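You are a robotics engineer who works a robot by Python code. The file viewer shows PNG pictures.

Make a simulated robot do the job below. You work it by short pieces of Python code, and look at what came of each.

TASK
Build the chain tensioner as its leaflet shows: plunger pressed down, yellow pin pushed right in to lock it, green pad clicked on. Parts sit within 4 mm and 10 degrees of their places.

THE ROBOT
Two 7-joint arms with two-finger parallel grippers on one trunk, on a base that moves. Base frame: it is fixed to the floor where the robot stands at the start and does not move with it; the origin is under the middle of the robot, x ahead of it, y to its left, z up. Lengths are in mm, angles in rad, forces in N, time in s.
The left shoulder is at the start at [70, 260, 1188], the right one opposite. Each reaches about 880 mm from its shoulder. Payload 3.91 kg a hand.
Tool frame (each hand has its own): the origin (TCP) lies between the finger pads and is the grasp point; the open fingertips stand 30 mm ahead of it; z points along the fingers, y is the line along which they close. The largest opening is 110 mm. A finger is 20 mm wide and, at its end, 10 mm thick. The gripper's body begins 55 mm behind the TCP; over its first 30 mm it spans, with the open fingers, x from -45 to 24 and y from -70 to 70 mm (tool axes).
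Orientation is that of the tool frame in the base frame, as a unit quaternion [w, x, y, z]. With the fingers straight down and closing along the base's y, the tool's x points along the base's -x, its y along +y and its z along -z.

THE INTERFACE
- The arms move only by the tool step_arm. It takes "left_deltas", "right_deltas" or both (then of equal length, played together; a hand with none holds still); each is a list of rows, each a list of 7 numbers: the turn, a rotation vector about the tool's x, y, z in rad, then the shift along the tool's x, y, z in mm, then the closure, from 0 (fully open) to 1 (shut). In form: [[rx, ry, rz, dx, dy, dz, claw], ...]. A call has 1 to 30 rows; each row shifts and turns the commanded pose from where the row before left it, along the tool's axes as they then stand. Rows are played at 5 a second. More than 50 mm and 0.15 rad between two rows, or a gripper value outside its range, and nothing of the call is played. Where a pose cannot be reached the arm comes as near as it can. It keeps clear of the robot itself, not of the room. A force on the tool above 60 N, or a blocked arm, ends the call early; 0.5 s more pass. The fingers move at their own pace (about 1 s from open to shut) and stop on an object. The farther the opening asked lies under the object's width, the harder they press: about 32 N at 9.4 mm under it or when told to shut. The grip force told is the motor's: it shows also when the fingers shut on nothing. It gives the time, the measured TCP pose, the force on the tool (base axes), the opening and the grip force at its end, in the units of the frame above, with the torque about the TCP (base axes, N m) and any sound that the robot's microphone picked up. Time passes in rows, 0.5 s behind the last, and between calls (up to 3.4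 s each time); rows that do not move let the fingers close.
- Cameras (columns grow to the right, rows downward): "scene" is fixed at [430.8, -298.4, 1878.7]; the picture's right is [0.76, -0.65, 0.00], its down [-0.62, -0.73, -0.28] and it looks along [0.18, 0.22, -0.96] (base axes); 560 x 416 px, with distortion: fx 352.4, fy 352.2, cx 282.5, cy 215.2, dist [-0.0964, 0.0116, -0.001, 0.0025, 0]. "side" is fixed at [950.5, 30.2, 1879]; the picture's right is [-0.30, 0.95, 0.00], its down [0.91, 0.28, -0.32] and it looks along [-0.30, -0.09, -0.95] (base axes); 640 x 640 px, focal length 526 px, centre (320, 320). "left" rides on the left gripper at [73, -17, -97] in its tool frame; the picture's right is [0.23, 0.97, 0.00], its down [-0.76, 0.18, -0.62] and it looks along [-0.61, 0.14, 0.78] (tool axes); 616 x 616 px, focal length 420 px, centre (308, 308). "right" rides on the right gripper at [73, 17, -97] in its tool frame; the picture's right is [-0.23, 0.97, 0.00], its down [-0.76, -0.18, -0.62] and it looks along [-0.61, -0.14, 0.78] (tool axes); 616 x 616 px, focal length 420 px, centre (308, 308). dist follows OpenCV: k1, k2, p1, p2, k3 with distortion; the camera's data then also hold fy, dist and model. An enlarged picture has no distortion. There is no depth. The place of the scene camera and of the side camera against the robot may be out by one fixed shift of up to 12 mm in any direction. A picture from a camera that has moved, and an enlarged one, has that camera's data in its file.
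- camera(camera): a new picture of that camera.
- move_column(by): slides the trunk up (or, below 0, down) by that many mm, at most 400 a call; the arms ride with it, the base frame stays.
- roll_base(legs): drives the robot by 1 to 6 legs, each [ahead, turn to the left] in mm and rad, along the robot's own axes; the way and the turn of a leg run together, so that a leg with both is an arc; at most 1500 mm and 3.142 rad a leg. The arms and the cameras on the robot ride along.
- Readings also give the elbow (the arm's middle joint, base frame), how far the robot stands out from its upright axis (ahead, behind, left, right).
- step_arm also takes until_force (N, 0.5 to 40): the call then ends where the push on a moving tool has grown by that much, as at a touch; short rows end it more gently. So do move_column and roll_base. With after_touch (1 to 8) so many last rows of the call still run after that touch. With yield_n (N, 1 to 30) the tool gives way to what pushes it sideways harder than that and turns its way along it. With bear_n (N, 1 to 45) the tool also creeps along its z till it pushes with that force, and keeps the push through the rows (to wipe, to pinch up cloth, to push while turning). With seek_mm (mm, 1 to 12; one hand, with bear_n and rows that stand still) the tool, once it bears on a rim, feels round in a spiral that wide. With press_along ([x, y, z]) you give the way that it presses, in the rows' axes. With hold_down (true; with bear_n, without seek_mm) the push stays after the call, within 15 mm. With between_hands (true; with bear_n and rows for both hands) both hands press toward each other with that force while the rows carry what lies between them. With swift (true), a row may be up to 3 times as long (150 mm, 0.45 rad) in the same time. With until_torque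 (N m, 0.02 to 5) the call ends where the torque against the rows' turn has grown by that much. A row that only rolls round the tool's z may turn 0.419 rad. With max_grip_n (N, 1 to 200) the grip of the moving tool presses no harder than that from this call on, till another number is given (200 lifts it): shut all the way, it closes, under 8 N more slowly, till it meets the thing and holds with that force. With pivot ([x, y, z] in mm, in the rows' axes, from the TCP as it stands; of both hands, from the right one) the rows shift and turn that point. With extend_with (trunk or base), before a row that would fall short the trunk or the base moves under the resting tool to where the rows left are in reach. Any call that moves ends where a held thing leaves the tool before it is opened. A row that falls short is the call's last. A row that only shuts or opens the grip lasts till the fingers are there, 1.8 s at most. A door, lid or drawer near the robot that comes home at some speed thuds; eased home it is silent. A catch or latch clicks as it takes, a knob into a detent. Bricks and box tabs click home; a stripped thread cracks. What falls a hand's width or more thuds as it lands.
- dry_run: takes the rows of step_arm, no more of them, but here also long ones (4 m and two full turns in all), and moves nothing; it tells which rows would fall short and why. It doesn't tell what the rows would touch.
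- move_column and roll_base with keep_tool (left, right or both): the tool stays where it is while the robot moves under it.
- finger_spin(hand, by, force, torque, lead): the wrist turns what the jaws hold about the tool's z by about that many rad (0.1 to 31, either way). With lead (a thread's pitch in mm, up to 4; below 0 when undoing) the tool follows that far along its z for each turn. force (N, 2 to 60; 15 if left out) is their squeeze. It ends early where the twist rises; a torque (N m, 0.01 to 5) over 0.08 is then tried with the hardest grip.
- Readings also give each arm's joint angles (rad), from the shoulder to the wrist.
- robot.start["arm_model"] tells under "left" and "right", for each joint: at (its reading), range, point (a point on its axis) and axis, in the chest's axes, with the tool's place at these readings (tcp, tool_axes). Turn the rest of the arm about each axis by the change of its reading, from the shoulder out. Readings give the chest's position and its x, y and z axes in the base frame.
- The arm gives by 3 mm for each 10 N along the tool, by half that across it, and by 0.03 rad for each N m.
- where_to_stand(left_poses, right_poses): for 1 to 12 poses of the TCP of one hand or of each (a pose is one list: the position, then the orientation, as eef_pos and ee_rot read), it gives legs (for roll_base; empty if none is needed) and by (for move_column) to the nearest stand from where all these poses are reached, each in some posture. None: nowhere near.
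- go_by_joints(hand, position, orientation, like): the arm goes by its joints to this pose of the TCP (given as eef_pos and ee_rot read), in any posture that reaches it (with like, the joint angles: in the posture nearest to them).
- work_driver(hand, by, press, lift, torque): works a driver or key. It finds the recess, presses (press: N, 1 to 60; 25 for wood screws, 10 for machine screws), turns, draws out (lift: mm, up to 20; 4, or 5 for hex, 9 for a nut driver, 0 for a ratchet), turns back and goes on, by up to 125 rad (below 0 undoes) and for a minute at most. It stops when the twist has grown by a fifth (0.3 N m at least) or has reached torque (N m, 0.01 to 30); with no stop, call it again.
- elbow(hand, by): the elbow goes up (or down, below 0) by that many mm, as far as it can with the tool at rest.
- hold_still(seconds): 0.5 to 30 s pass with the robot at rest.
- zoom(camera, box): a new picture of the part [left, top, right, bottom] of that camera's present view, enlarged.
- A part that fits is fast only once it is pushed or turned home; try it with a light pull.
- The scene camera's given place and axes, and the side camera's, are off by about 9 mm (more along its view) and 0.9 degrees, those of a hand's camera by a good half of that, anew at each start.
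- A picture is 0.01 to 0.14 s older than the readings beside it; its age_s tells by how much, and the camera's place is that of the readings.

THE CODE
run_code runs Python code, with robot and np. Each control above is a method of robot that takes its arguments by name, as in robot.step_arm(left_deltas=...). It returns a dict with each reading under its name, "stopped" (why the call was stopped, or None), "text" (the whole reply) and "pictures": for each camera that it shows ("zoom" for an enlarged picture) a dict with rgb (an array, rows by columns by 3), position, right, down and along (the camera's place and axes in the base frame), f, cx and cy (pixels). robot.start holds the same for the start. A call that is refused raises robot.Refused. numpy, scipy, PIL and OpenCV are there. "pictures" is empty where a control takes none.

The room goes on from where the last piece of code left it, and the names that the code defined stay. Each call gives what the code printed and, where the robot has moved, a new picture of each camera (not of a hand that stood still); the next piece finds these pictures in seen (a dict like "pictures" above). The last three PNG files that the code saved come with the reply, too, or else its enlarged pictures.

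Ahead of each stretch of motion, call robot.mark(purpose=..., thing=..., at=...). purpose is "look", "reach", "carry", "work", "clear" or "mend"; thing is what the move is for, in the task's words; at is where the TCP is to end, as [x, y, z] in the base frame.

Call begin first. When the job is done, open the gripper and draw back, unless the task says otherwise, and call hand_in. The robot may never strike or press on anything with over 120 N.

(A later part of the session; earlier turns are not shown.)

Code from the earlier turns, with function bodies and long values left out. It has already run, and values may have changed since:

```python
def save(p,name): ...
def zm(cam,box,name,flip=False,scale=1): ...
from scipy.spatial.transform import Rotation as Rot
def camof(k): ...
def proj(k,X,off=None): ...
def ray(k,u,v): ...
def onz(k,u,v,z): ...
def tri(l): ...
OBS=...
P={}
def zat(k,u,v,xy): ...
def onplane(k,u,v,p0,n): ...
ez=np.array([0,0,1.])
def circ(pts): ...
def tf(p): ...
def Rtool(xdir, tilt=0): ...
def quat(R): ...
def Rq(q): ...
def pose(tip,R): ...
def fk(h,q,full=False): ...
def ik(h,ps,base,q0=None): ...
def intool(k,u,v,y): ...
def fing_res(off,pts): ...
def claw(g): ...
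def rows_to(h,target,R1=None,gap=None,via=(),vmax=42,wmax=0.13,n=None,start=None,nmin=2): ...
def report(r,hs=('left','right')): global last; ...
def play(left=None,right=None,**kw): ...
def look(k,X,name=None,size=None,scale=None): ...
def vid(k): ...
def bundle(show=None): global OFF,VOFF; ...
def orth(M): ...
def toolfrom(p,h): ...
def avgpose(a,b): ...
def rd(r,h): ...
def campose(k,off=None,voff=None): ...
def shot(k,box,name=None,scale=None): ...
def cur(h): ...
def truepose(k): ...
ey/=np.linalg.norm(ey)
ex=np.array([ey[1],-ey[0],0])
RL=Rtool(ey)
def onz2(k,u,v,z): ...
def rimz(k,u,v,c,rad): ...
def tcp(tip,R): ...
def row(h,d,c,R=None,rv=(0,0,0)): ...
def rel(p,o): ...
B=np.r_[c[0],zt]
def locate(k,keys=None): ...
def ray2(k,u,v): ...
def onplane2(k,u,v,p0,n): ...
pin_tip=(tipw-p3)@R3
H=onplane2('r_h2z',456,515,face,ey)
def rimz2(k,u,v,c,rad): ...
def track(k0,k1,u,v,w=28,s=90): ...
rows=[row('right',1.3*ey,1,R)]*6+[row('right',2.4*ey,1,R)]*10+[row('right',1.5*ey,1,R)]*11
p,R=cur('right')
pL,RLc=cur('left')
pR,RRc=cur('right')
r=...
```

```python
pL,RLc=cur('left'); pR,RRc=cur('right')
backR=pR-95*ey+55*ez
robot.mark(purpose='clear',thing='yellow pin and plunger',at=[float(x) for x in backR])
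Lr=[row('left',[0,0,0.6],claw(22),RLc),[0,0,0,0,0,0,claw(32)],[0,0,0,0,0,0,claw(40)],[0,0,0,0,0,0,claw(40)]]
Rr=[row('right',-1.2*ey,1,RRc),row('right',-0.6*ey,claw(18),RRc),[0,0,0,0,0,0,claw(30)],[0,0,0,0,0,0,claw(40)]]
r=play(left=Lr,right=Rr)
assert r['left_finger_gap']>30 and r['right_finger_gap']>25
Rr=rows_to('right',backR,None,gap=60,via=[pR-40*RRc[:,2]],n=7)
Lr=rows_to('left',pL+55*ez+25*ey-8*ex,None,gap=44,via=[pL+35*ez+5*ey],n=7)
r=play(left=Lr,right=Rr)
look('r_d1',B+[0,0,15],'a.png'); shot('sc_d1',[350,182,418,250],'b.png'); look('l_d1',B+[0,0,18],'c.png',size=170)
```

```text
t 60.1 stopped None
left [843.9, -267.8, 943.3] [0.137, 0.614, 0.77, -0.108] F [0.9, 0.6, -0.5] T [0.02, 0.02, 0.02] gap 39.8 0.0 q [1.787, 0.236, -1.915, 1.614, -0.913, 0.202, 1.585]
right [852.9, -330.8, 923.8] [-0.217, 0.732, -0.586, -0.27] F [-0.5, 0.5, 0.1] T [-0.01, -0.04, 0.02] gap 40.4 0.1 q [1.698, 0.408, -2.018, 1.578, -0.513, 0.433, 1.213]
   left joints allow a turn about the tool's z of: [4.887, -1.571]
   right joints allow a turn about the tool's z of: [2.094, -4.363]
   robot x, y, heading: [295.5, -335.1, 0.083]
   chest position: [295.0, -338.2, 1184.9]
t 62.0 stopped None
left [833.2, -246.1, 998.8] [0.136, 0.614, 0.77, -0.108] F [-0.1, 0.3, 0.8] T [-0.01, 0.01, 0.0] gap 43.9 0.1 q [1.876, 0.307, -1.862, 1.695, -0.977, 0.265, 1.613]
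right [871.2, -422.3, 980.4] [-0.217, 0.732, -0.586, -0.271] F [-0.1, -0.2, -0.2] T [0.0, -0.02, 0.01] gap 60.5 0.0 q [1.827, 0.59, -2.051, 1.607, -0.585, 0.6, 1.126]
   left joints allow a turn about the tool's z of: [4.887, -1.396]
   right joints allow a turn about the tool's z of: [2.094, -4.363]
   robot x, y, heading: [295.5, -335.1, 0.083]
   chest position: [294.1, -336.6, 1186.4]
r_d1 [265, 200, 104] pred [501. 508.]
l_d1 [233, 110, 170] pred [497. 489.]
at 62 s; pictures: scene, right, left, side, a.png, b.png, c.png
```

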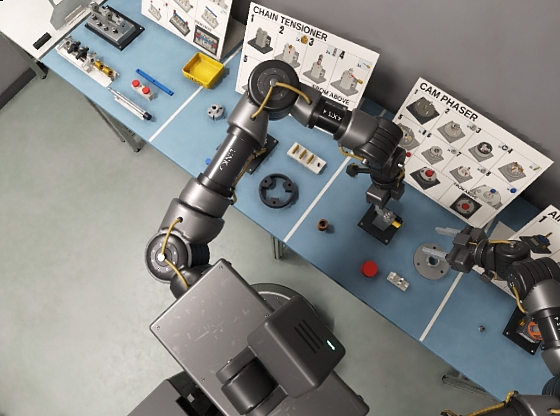

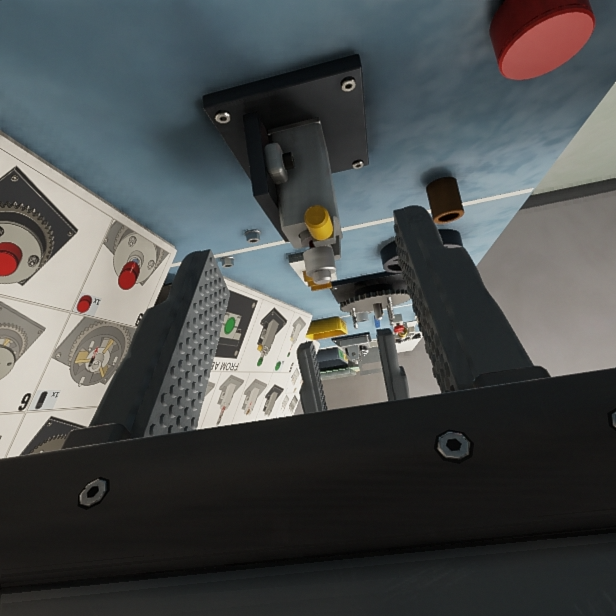

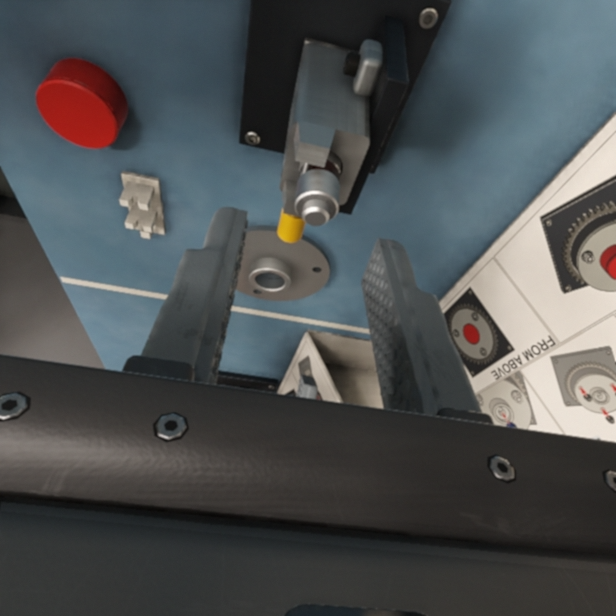

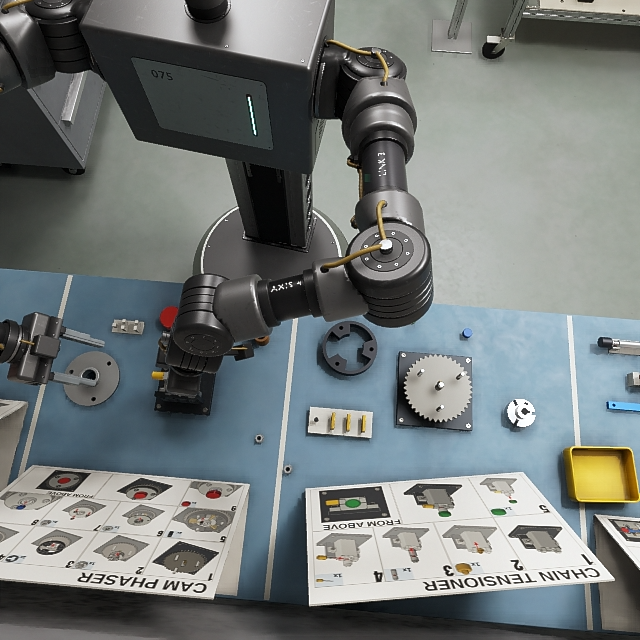

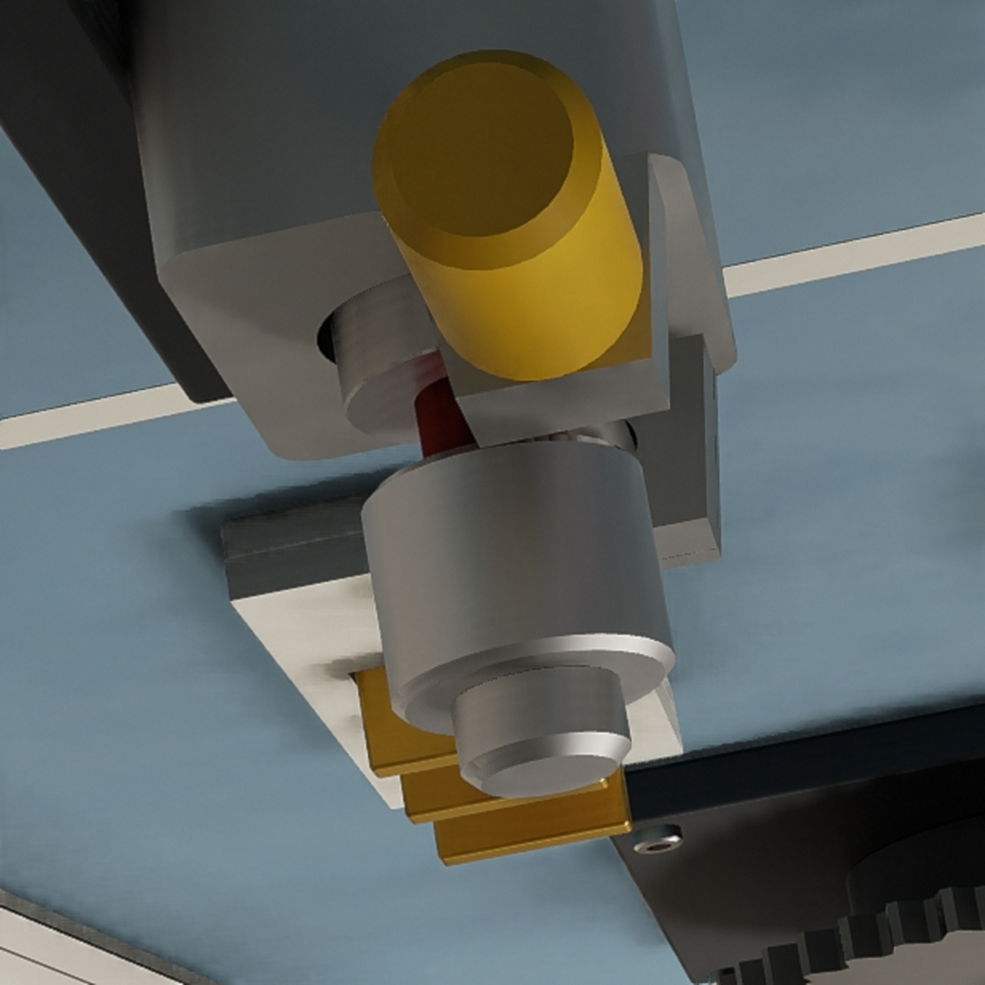

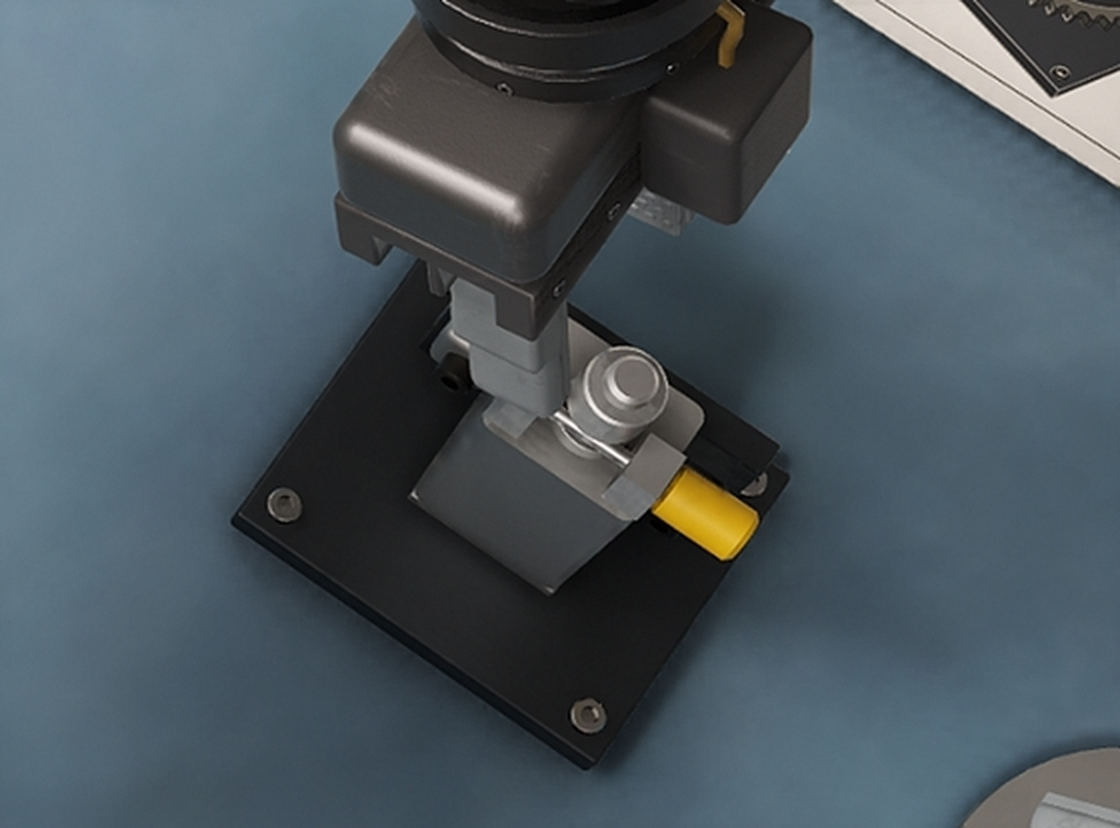

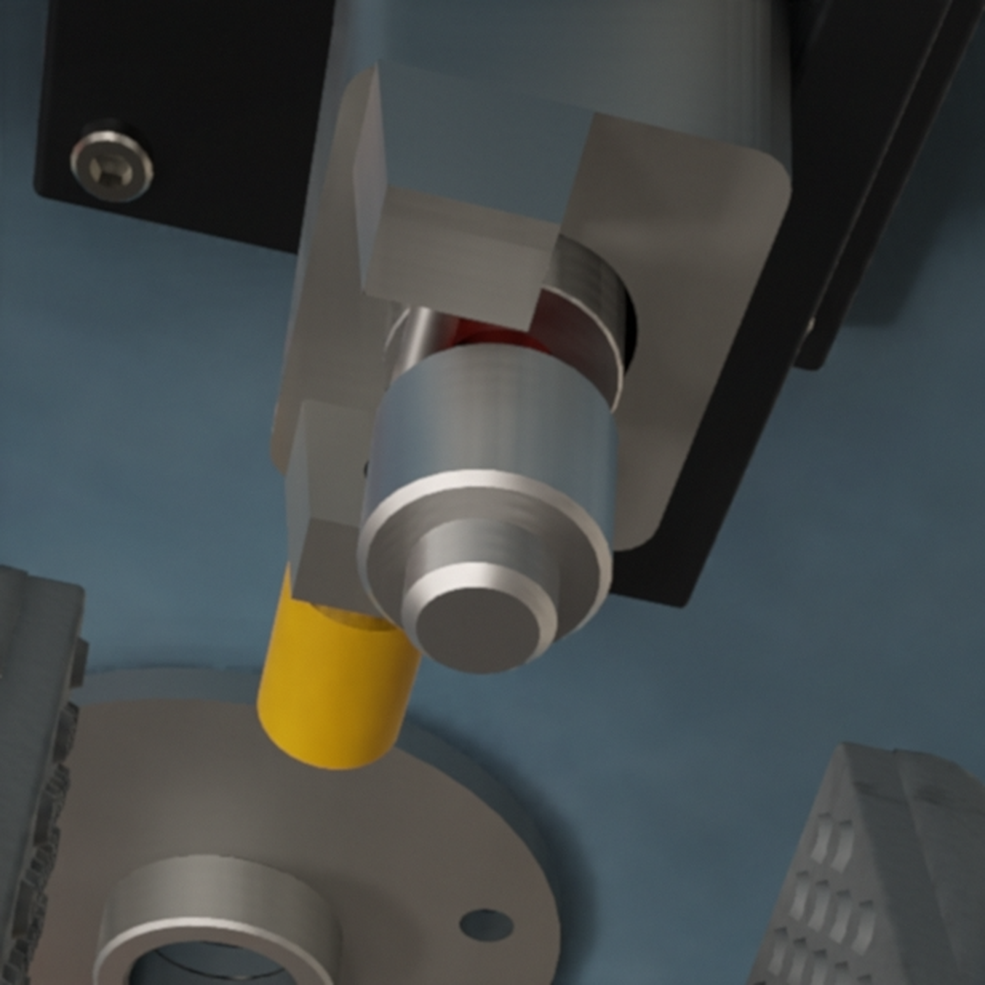

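```python
for n,o in {'L_fo':(561,226),'L_fi':(529,332),'L_ni':(362,293),'L_no':(388,184),'R_ni':(309,519),'R_no':(292,598),'sNR':(111,169)}.items(): OBS[n].append(('l_d1',)+o)
for n,o in {'R_fo':(456,398),'R_no':(651,358),'R_ni':(669,408),'R_fi':(480,447)}.items(): OBS[n].append(('r_d1',)+o)
OBS['stub']=[('l_d1',477,630),('r_d1',549,776),('sc_d1',633,376)]
PD=P['pad'].copy(); print(PD)
graspP=np.r_[PD[:2],PD[2]-10.5+30]; preP=graspP+[0,0,32]
robot.mark(purpose='reach',thing='green pad',at=[float(x) for x in graspP])
p,R=cur('left')
rows=rows_to('left',preP,RL,gap=46,via=[p+100*ey+[0,0,25],preP+[0,0,120]])+[[0,0,0,0,0,0,claw(46)]]
d=robot.dry_run(left_deltas=rows+[[0,0,0,0,0,33,claw(40)]])['text']; print(len(rows),d); assert 'every row' in d
r=play(left=rows); print(preP,cur('left')[0],Rot.from_matrix(cur('left')[1].T@RL).as_rotvec())
look('l_g1',PD,'a.png',size=160)
shot('si_d2',[120,325,226,431],'b.png');
```

```text
[562.149 117.821 833.761]
16 every row is in reach
t 66.2 stopped None
left [563.2, 116.7, 886.9] [0.001, 0.626, 0.78, -0.001] F [-0.7, 0.9, 1.0] T [0.0, 0.02, 0.0] gap 46.8 0.0 q [1.983, 1.319, -2.236, 2.435, -1.321, -0.131, 1.201]
   left joints allow a turn about the tool's z of: [4.189, -1.745]
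   robot x, y, heading: [295.5, -335.1, 0.083]
   chest position: [294.2, -337.2, 1185.2]
[562.149 117.821 885.261] [562.928 116.781 886.058] [-0.001  0.002 -0.004]
l_g1 [227, 138, 160] pred [494. 484.]
at 66 s; pictures: scene, left, side, a.png, b.png
```

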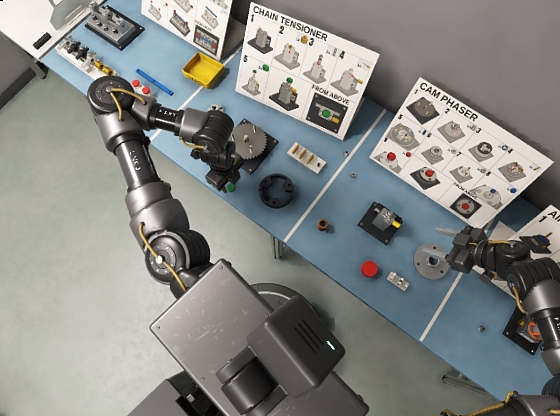

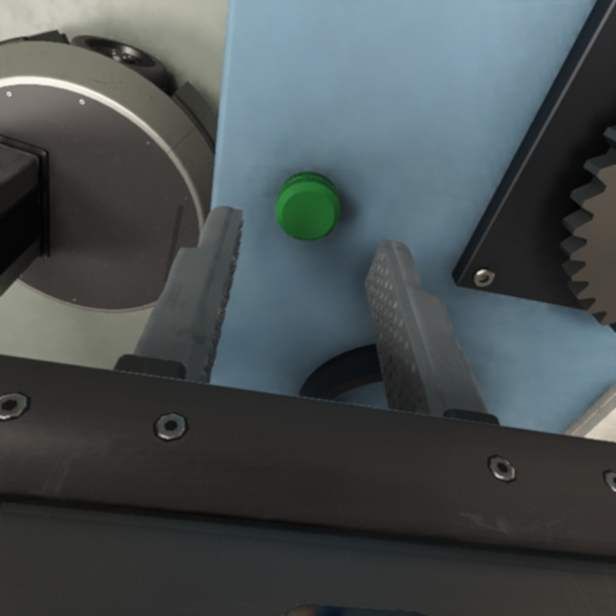

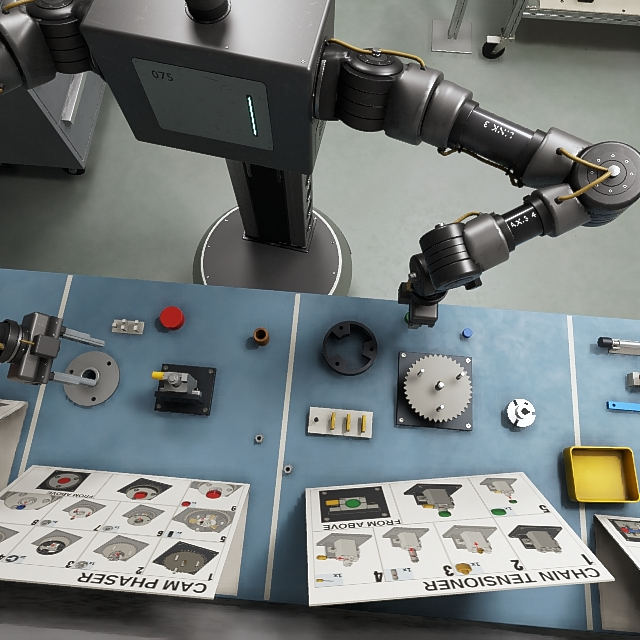

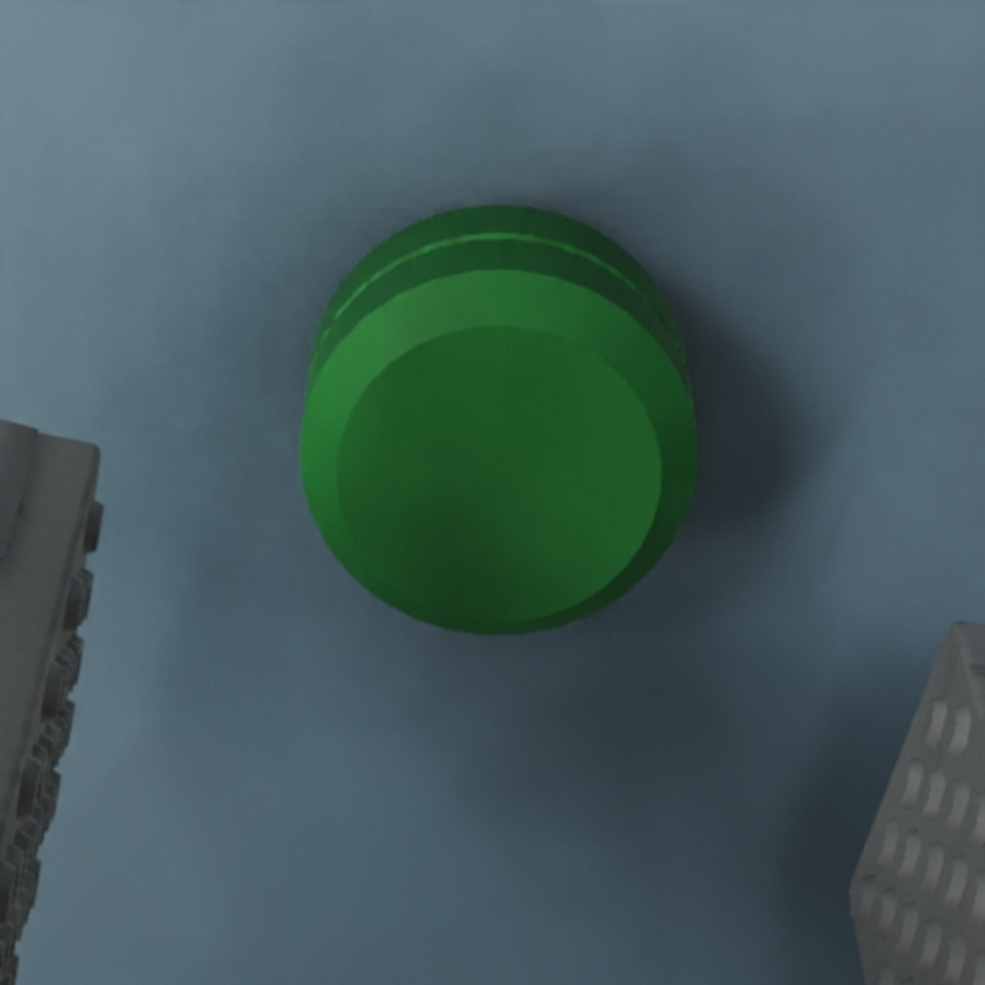

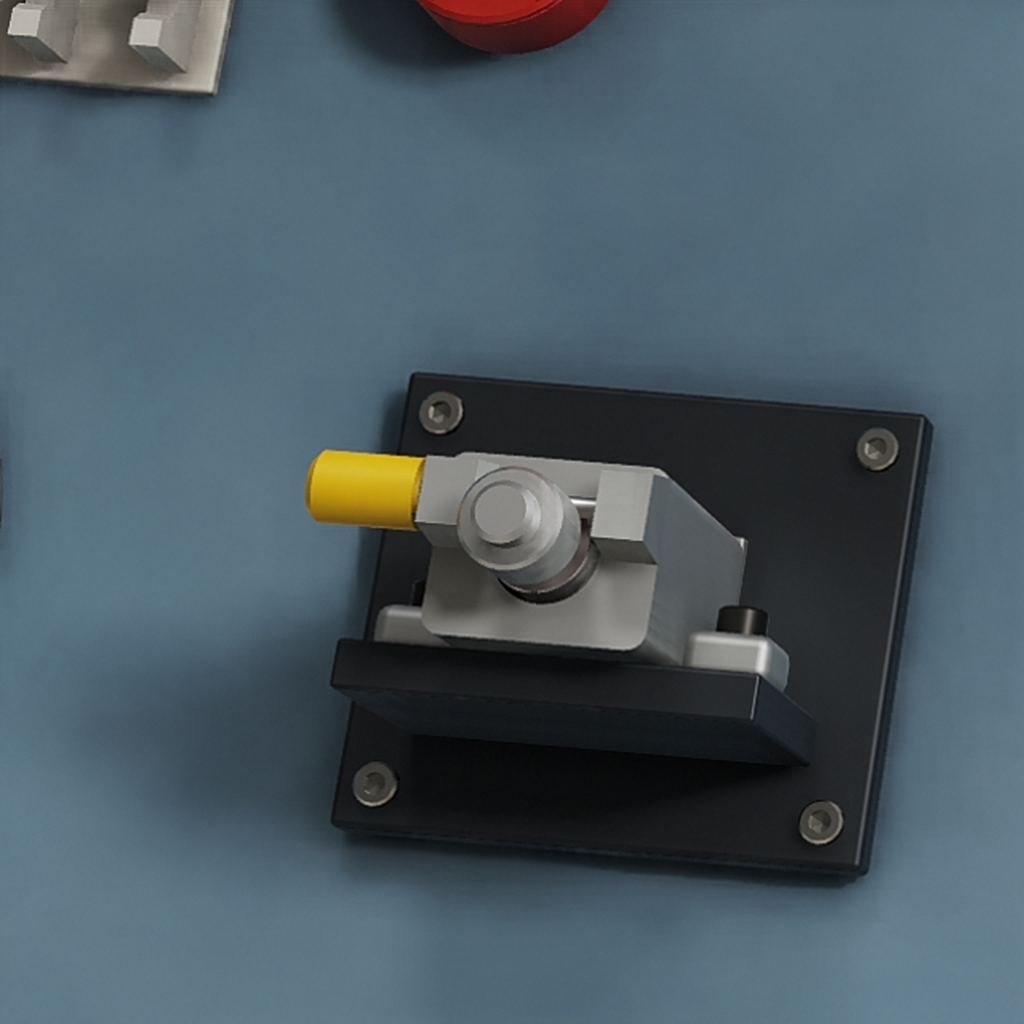

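```python
OBS['stub'].append(('si_d2',501,513))
c=circ([onz('l_g1',u,v,PD[2]) for u,v in [(336,472),(662,470),(498,325),(500,622)]]); print(c)
uv=proj('l_g1',np.r_[c[0],PD[2]]); OBS['pad'].append(('l_g1',uv[0],uv[1]))
bundle(['pad','stub','R_fo'])
PD=P['pad'].copy(); print('pad bottom',rimz('l_g1',498,205,PD,13)-PD[2],rimz('l_g1',498,269,PD,13)-PD[2])
graspP=np.r_[PD[:2],PD[2]-10.5+30]; p,R=truepose('l_g1')
r=play(left=rows_to('left',graspP,RL,gap=34,start=(p,R),vmax=8)+[[0,0,0,0,0,0,claw(34)]],until_force=8)
print(rel(cur('left')[0],graspP),Rot.from_matrix(cur('left')[1].T@RL).as_rotvec())
shot('l_g2',[227,170,387,330],'a.png'); print(proj('l_g2',PD))
```

```text
(array([562.28 , 118.257]), np.float64(20.711235750692712), array([ 0.03,  0.03, -0.03, -0.03]))
cost 225.7 dof 290
scene [ 0.518 -0.034 -0.296] [-2.864 10.673 -4.739] sd [0.122 0.108 0.039] [2.137 2.356 0.684]
side [-0.622  0.52  -0.376] [-1.537  0.614  0.251] sd [0.095 0.072 0.03 ] [1.393 1.732 0.627]
left [-0.385  0.049  0.32 ] [-0.228 -0.747 -2.446] sd [0.077 0.07  0.064] [0.22  0.225 0.262]
right [ 0.539 -0.037  0.086] [ 0.935 -1.109  2.516] sd [0.087 0.084 0.07 ] [0.269 0.262 0.303]
left [562.9 116.8 886.1] [-0.216  0.146  0.006] [-0.111 -0.166  0.051]
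left [578.9 325.3 902.4] [-1.115 -0.033 -0.127] [-0.088 -0.484  0.283]
left [580.2 325.4 862.7] [0.069 0.096 0.   ] [-0.171  0.123 -0.107]
left [ 597.5  158.2 1207.4] [ 2.26  -3.582  0.201] [ 0.544  0.07  -0.068]
left [ 831.  -247.  1030.9] [0.281 0.037 0.353] [-0.192  0.053  0.19 ]
left [ 833.3 -246.2  997.9] [0.052 0.353 0.922] [ 0.101  0.037 -0.131]
left [ 839.1 -108.2  890. ] [ 0.035  0.162 -0.371] [ 0.214 -0.18   0.355]
left [ 839.4 -108.1  889.7] [-0.356 -0.347  0.587] [-0.063 -0.25   0.312]
left [ 840.3 -104.8  918.6] [-0.926  0.551 -1.526] [-0.194  0.021 -0.027]
left [ 843.6 -268.2  972.6] [ 1.148 -0.025  0.286] [-0.024  0.494 -0.305]
left [ 844.1 -268.1  941.1] [ 0.008 -0.506 -0.272] [ 0.33   0.283 -0.007]
left [ 844.5 -269.   991. ] [ 0.354 -0.513  0.682] [0.425 0.456 0.081]
left [ 845.9 -277.1  930. ] [ 0.074 -0.47  -0.938] [ 0.949  0.556 -0.021]
left [ 846.2 -276.5  956.9] [ 3.719  0.877 -0.205] [-0.177  0.649  0.491]
right [ 489.9 -324.5 1120.7] [-0.83  -1.12  -0.908] [ 0.209 -0.1   -0.082]
right [ 768.2 -480.1  857.3] [ 0.394 -0.246 -0.829] [0.583 0.066 0.108]
right [ 771.3 -481.6  858.5] [-0.21   0.102  0.552] [-0.333 -0.055 -0.116]
right [ 774.9 -502.9  878.9] [-0.228 -0.034  0.237] [-0.274 -0.119 -0.008]
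right [ 808.9 -619.1 1120.1] [-1.549  0.547  0.134] [-0.064 -0.16  -0.085]
right [ 854.7 -390.6  925.9] [-0.192  0.285  2.209] [-0.913 -0.067 -0.077]
right [ 855.  -390.7  925.8] [-1.257  1.572  0.845] [-0.969 -0.988 -0.032]
right [ 861.6 -374.1  924.8] [-0.186 -0.093 -0.441] [ 0.23   0.004 -0.098]
right [ 861.9 -376.5  923.1] [-0.098  0.951 -0.186] [ 0.128  0.056 -0.376]
right [ 870.7 -421.9  981.1] [-1.299 -0.057  0.735] [-0.124 -0.283 -0.333]
R_fo [ 850.8 -297.6  913.2] [0.2 0.3 0.2] [-0.5  0.  -0.5 -0.1  0.8  0.7  0.4 -0.2 -0.1 -0.2 -0.2 -0.  -1.1  0. ]
pad [562.2 118.  833.7] [0.2 0.3 0.6] [-1.7  0.6 -0.2  0.6 -0.3  0.5 -0.1  0.1]
stub [ 846.  -276.3  933.3] [0.2 0.3 0.2] [ 1.1 -0.5 -0.1  0.5  0.6  1.8  0.2 -1.4]
fingers [ 0.2  0.4  0.3  0.7 -0.4  0.  -0.5  0.5 -0.1  0.1  0.1  1.1 -1.2  0.5 -1.   0.6  1.7  0.6 -1.2 -0.  -1.  -0.8  1.7  0.8 -1.7 -0.4 -1.1 -1.5  2.1  0.9 -2.
 -0.5 -1.5 -2.3  0.9 -0.2  0.7  0.3 -1.8  0.4]
pad bottom -12.973011083171173 -2.5730110831711954
t 68.2 stopped None
left [561.7, 118.0, 854.2] [-0.001, 0.622, 0.783, 0.002] F [-0.7, 0.3, 0.0] T [-0.01, -0.01, 0.01] gap 34.1 0.1 q [1.866, 1.302, -2.26, 2.386, -1.232, -0.239, 1.161]
   left joints allow a turn about the tool's z of: [4.014, -1.745]
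   robot x, y, heading: [295.5, -335.1, 0.083]
   chest position: [294.3, -337.1, 1185.2]
[-0.6 -0.4  0.4] [ 0.002 -0.005  0.004]
[510.976 581.055]
at 68 s; pictures: scene, left, side, a.png
```

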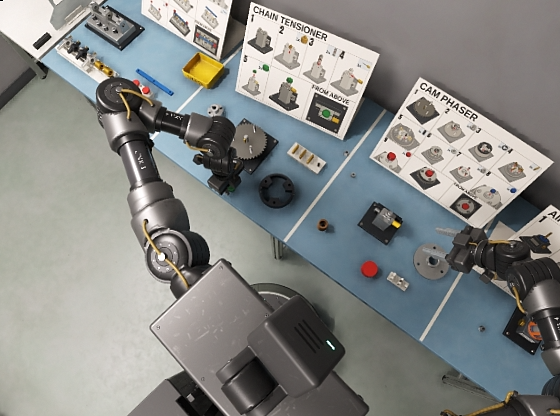

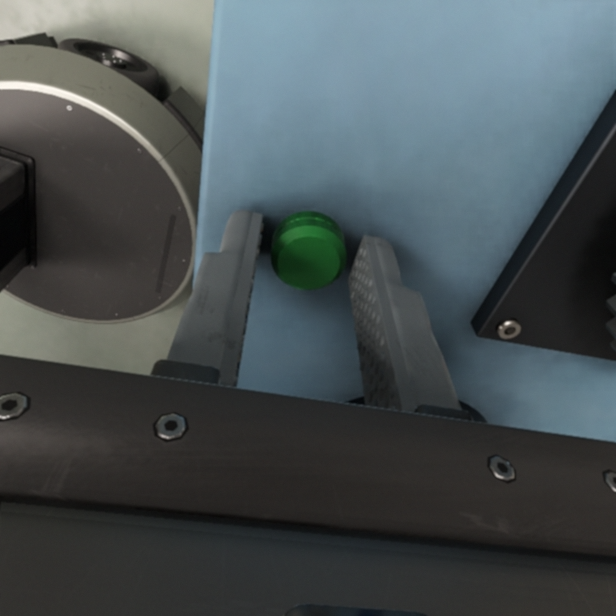

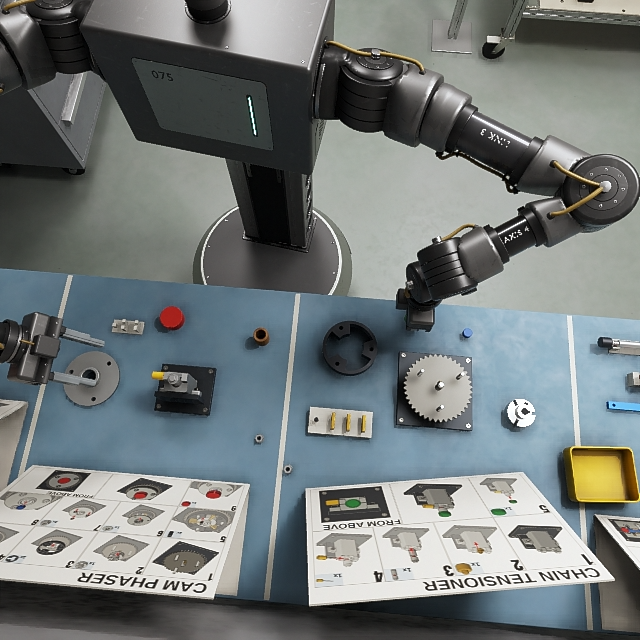

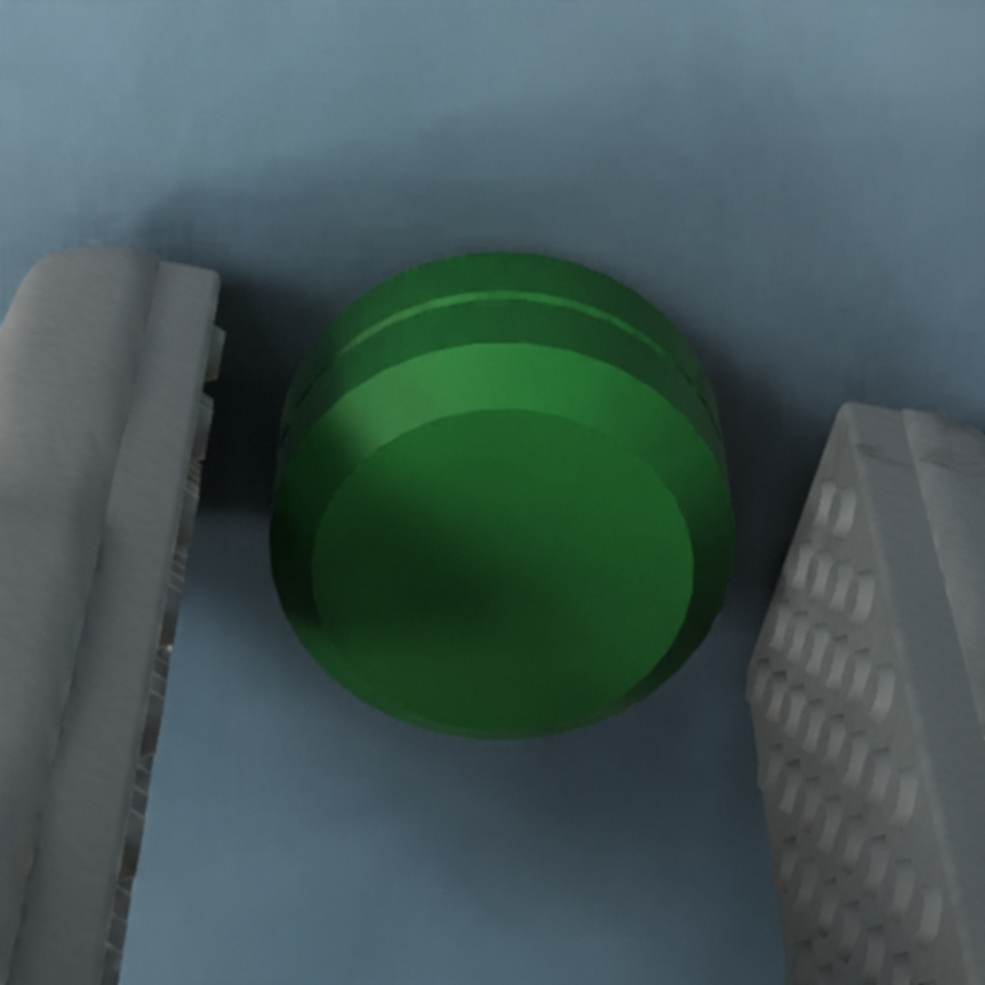

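```python
r=play(left=[[0,0,0,0.3,0,1.0,claw(29)],[0,0,0,0,0,0,1]])
shot('l_g3',[227,170,387,330],'a.png')
assert 20<r['left_finger_gap']<28
ST=P['stub'].copy(); p,R=cur('left'); pad_top=(PD-p)@R; print('pad top in tool',pad_top); pad_top[1]=0
tgt=ST+[0,0,13.3+14]-RL@pad_top
robot.mark(purpose='carry',thing='green pad onto the plunger',at=[float(x) for x in tgt-[0,0,20]])
rows=rows_to('left',tgt,None,via=[p+[0,0,170],tgt+80*ey+[0,0,60],tgt+[0,0,50]])+[[0,0,0,0,0,0,1]]
d=robot.dry_run(left_deltas=rows)['text']; print(len(rows),d); assert 'every row' in d
r=play(left=rows); print(rel(cur('left')[0],tgt),Rot.from_matrix(cur('left')[1].T@R).as_rotvec())
shot('l_g4',[217,120,397,300],'b.png'); look('r_g4',ST+[0,0,2],'c.png',size=110)
```

```text
t 68.9 stopped None
left [561.8, 120.0, 853.6] [-0.001, 0.622, 0.783, 0.002] F [0.2, -0.5, 0.7] T [-0.02, 0.0, 0.01] gap 24.8 32.0 q [1.864, 1.307, -2.26, 2.381, -1.23, -0.239, 1.152]
   left joints allow a turn about the tool's z of: [4.014, -1.745]
   robot x, y, heading: [295.5, -335.1, 0.083]
   chest position: [294.1, -337.2, 1185.2]
pad top in tool [-2.168 -0.5   19.657]
18 every row is in reach
t 72.7 stopped None
left [844.3, -277.7, 979.0] [-0.001, 0.622, 0.783, 0.002] F [0.8, 0.0, 0.5] T [0.01, -0.01, 0.01] gap 24.7 31.7 q [1.932, -0.056, -2.025, 1.377, -1.175, 0.438, 1.585]
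   left joints allow a turn about the tool's z of: [4.887, -1.571]
   robot x, y, heading: [295.5, -335.1, 0.083]
   chest position: [293.0, -337.5, 1187.4]
[-2.  -2.9 -1.6] [ 0.    -0.001  0.001]
r_g4 [267, 228, 110] pred [506. 511.]
at 73 s; pictures: scene, left, side, a.png, b.png, c.png
```

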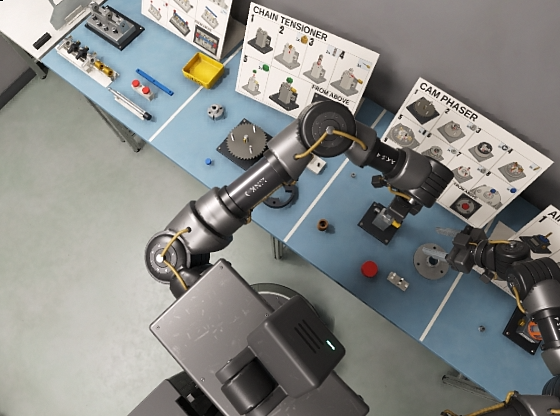

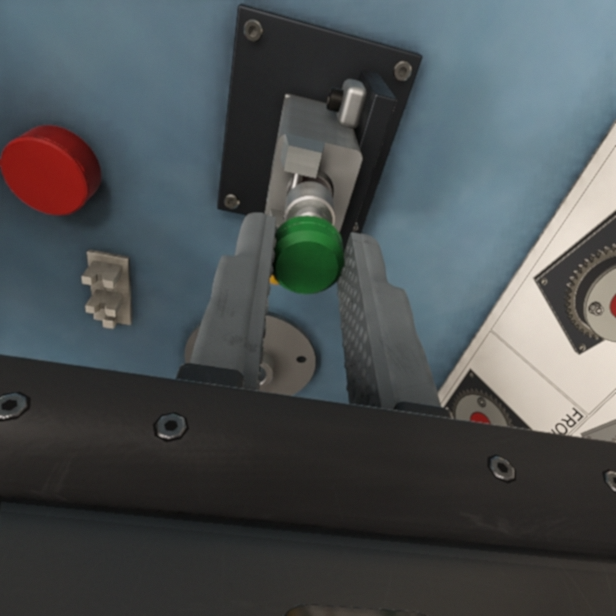

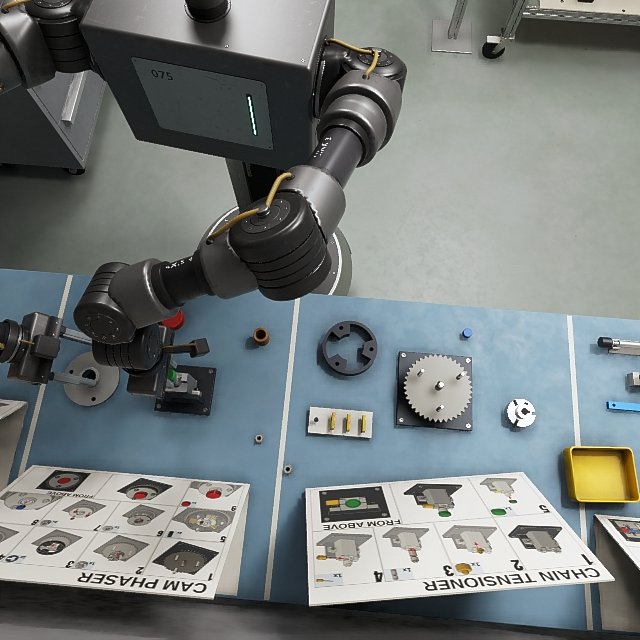

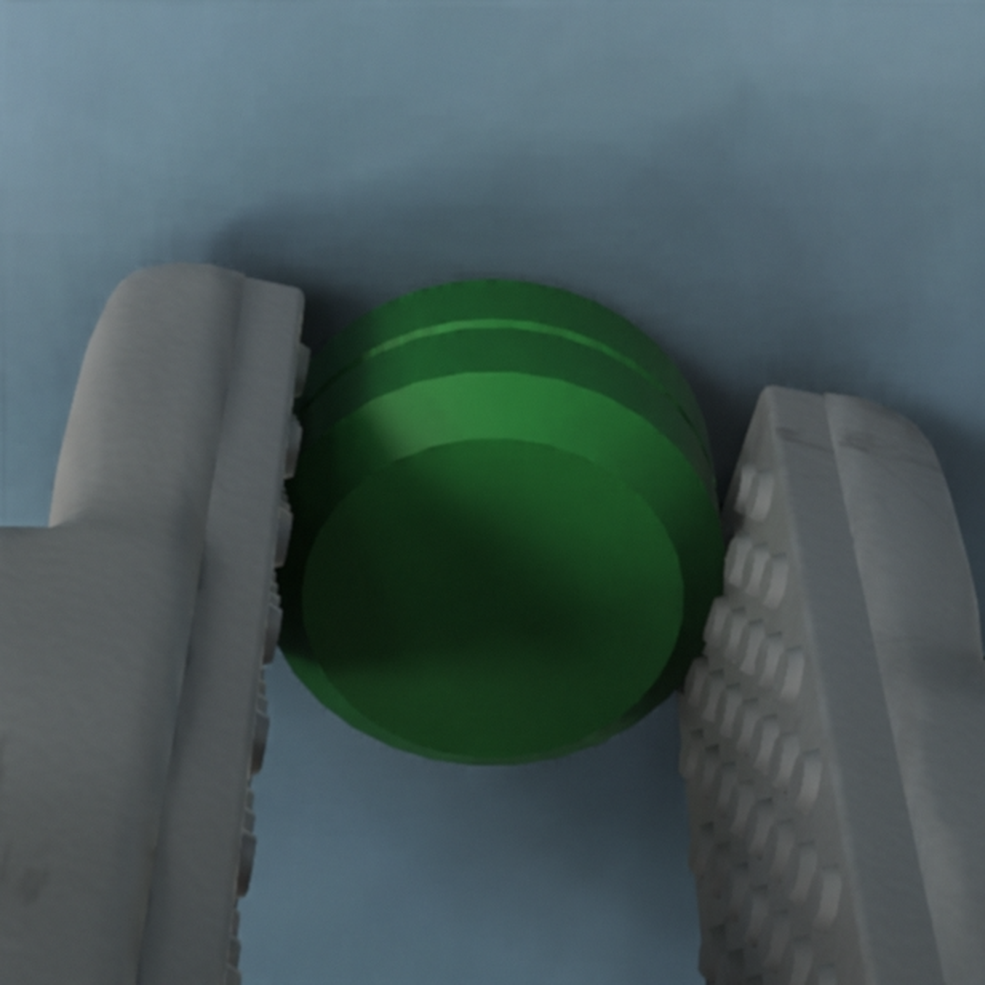

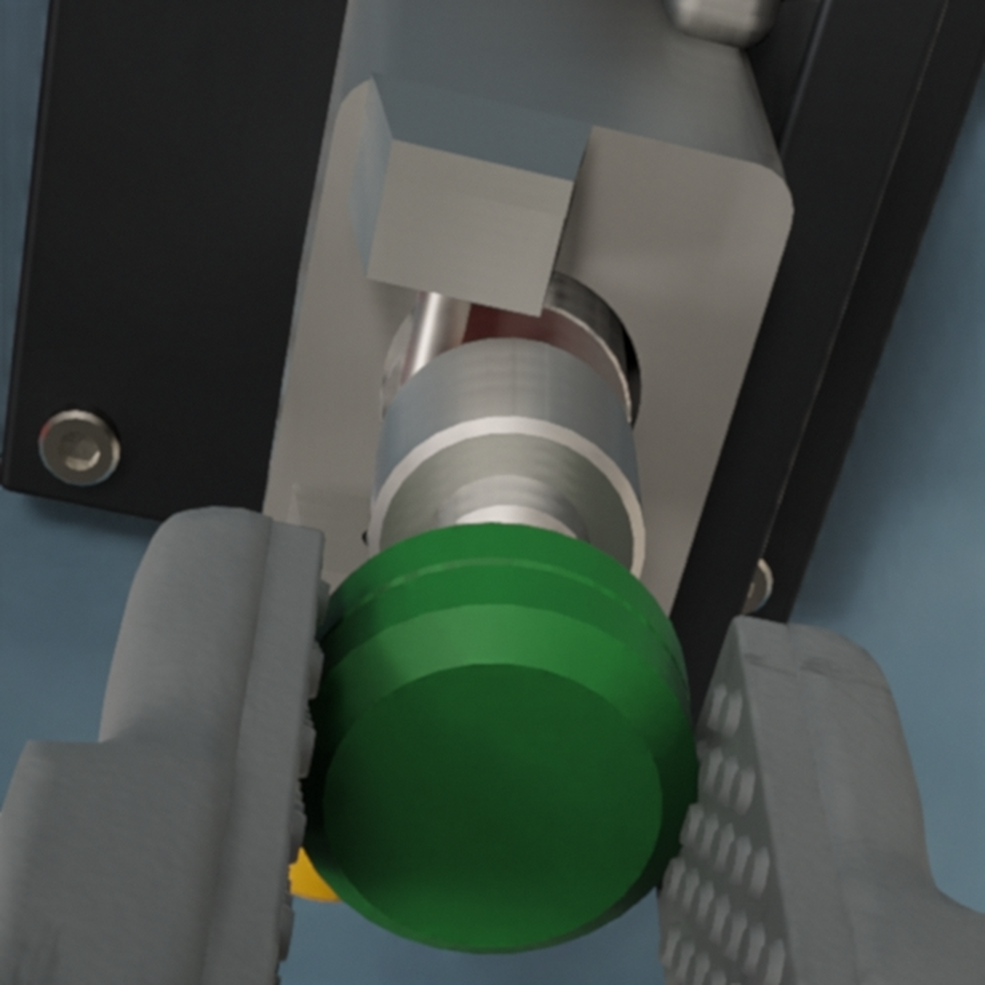

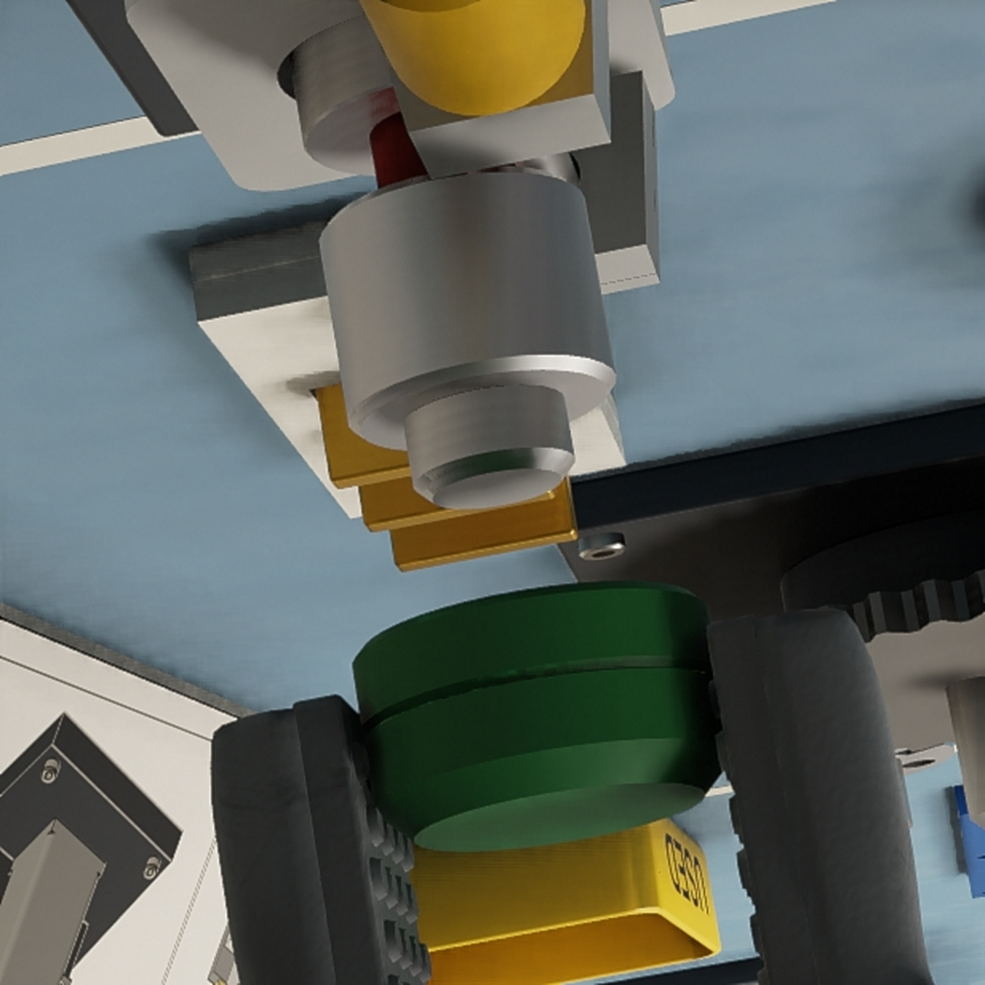

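```python
for n,o in {'L_fo':(574,182),'L_fi':(541,317),'L_ni':(367,278),'L_no':(393,140),'sNR':(79,450)}.items(): OBS[n].append(('l_g4',)+o)
for n,o in {'R_fo':(408,133),'R_no':(593,94),'R_ni':(610,142),'R_fi':(430,179),'stub':(495,490)}.items(): OBS[n].append(('r_g4',)+o)
p,R=locate('l_g4'); locate('r_g4')
def tri2(l):
    A=np.zeros((3,3));b=np.zeros(3); rs=[ray2(*o) for o in l]
    for C,d in rs: M=np.eye(3)-np.outer(d,d); A+=M;b+=M@C
    X=np.linalg.solve(A,b); print('miss',[round(float(np.linalg.norm(np.cross(X-C,d))),2) for C,d in rs]); return X
T=tri2([('l_g4',494,811),('r_g4',560,817)]); print('pad top rel stub',rel(T,ST),'in tool',(T-p)@R)
print(circ([onz2('l_g4',u,v,T[2]) for u,v in [(324,806),(663,803),(494,663),(494,946)]]),T)
pad_top=(T-p)@R
dl=ST+[0,0,13.3+2.5]-T; dl[:2]*=0.8
r=play(left=[row('left',dl*[a,a,b],1,R) for a,b in ((.4,.2),(.4,.3),(.2,.3),(0,.2),(0,0),(0,0))])
shot('l_g5',[217,120,397,300],'b.png'); shot('r_g5',[267,228,377,338],'c.png')
for n,o in {'L_fo':(574,182),'L_fi':(541,317),'L_no':(393,140),'sNR':(79,450)}.items():
    t=track('l_g4','l_g5',*o,w=22,s=78 if n=='sNR' else 110); print(n,t)
    if t[2]>0.8: OBS[n].append(('l_g5',t[0],t[1]))
p,R=locate('l_g5'); print('pad top rel stub',rel(p+R@pad_top,ST))
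```

```text
loc [ 0.346 -1.046 -0.169] [ 0.921  0.252 -0.04 ] [ 0.1 -0.  -0.1  0.1 -0.  -0.4  0.1  0.1  0.4  0.2]
loc [-0.484 -0.036  1.161] [-0.28  -0.204 -0.209] [ 0.6  0.1 -1.1 -0.2 -0.1  0.   0.3 -0.3  0.4  0.2]
miss [0.09, 0.09]
pad top rel stub [-0.9 -2.2 25.1] in tool [-1.579  0.001 20.17 ]
(array([ 845.701, -278.647]), np.float64(20.84937121495647), array([ 0.03,  0.03, -0.04, -0.03])) [ 845.631 -278.643  958.428]
t 74.0 stopped None
left [844.3, -274.7, 970.2] [-0.002, 0.622, 0.783, 0.002] F [0.0, 0.3, 0.7] T [-0.03, -0.01, -0.04] gap 24.7 31.8 q [1.916, -0.051, -2.028, 1.384, -1.168, 0.422, 1.587]
   left joints allow a turn about the tool's z of: [4.887, -1.571]
   robot x, y, heading: [295.5, -335.1, 0.083]
   chest position: [293.1, -337.6, 1187.4]
L_fo (576, 250, 0.99)
L_fi (542, 386, 0.96)
L_no (388, 208, 0.99)
sNR (70, 499, 0.95)
loc [ 0.519  0.051 -0.331] [-0.11  -0.212 -0.025] [ 0.1 -0.3 -0.2  0.1 -0.3  0.4  0.3 -0.2]
pad top rel stub [-1.1 -0.6 16.2]
at 74 s; pictures: scene, left, side, b.png, c.png
```

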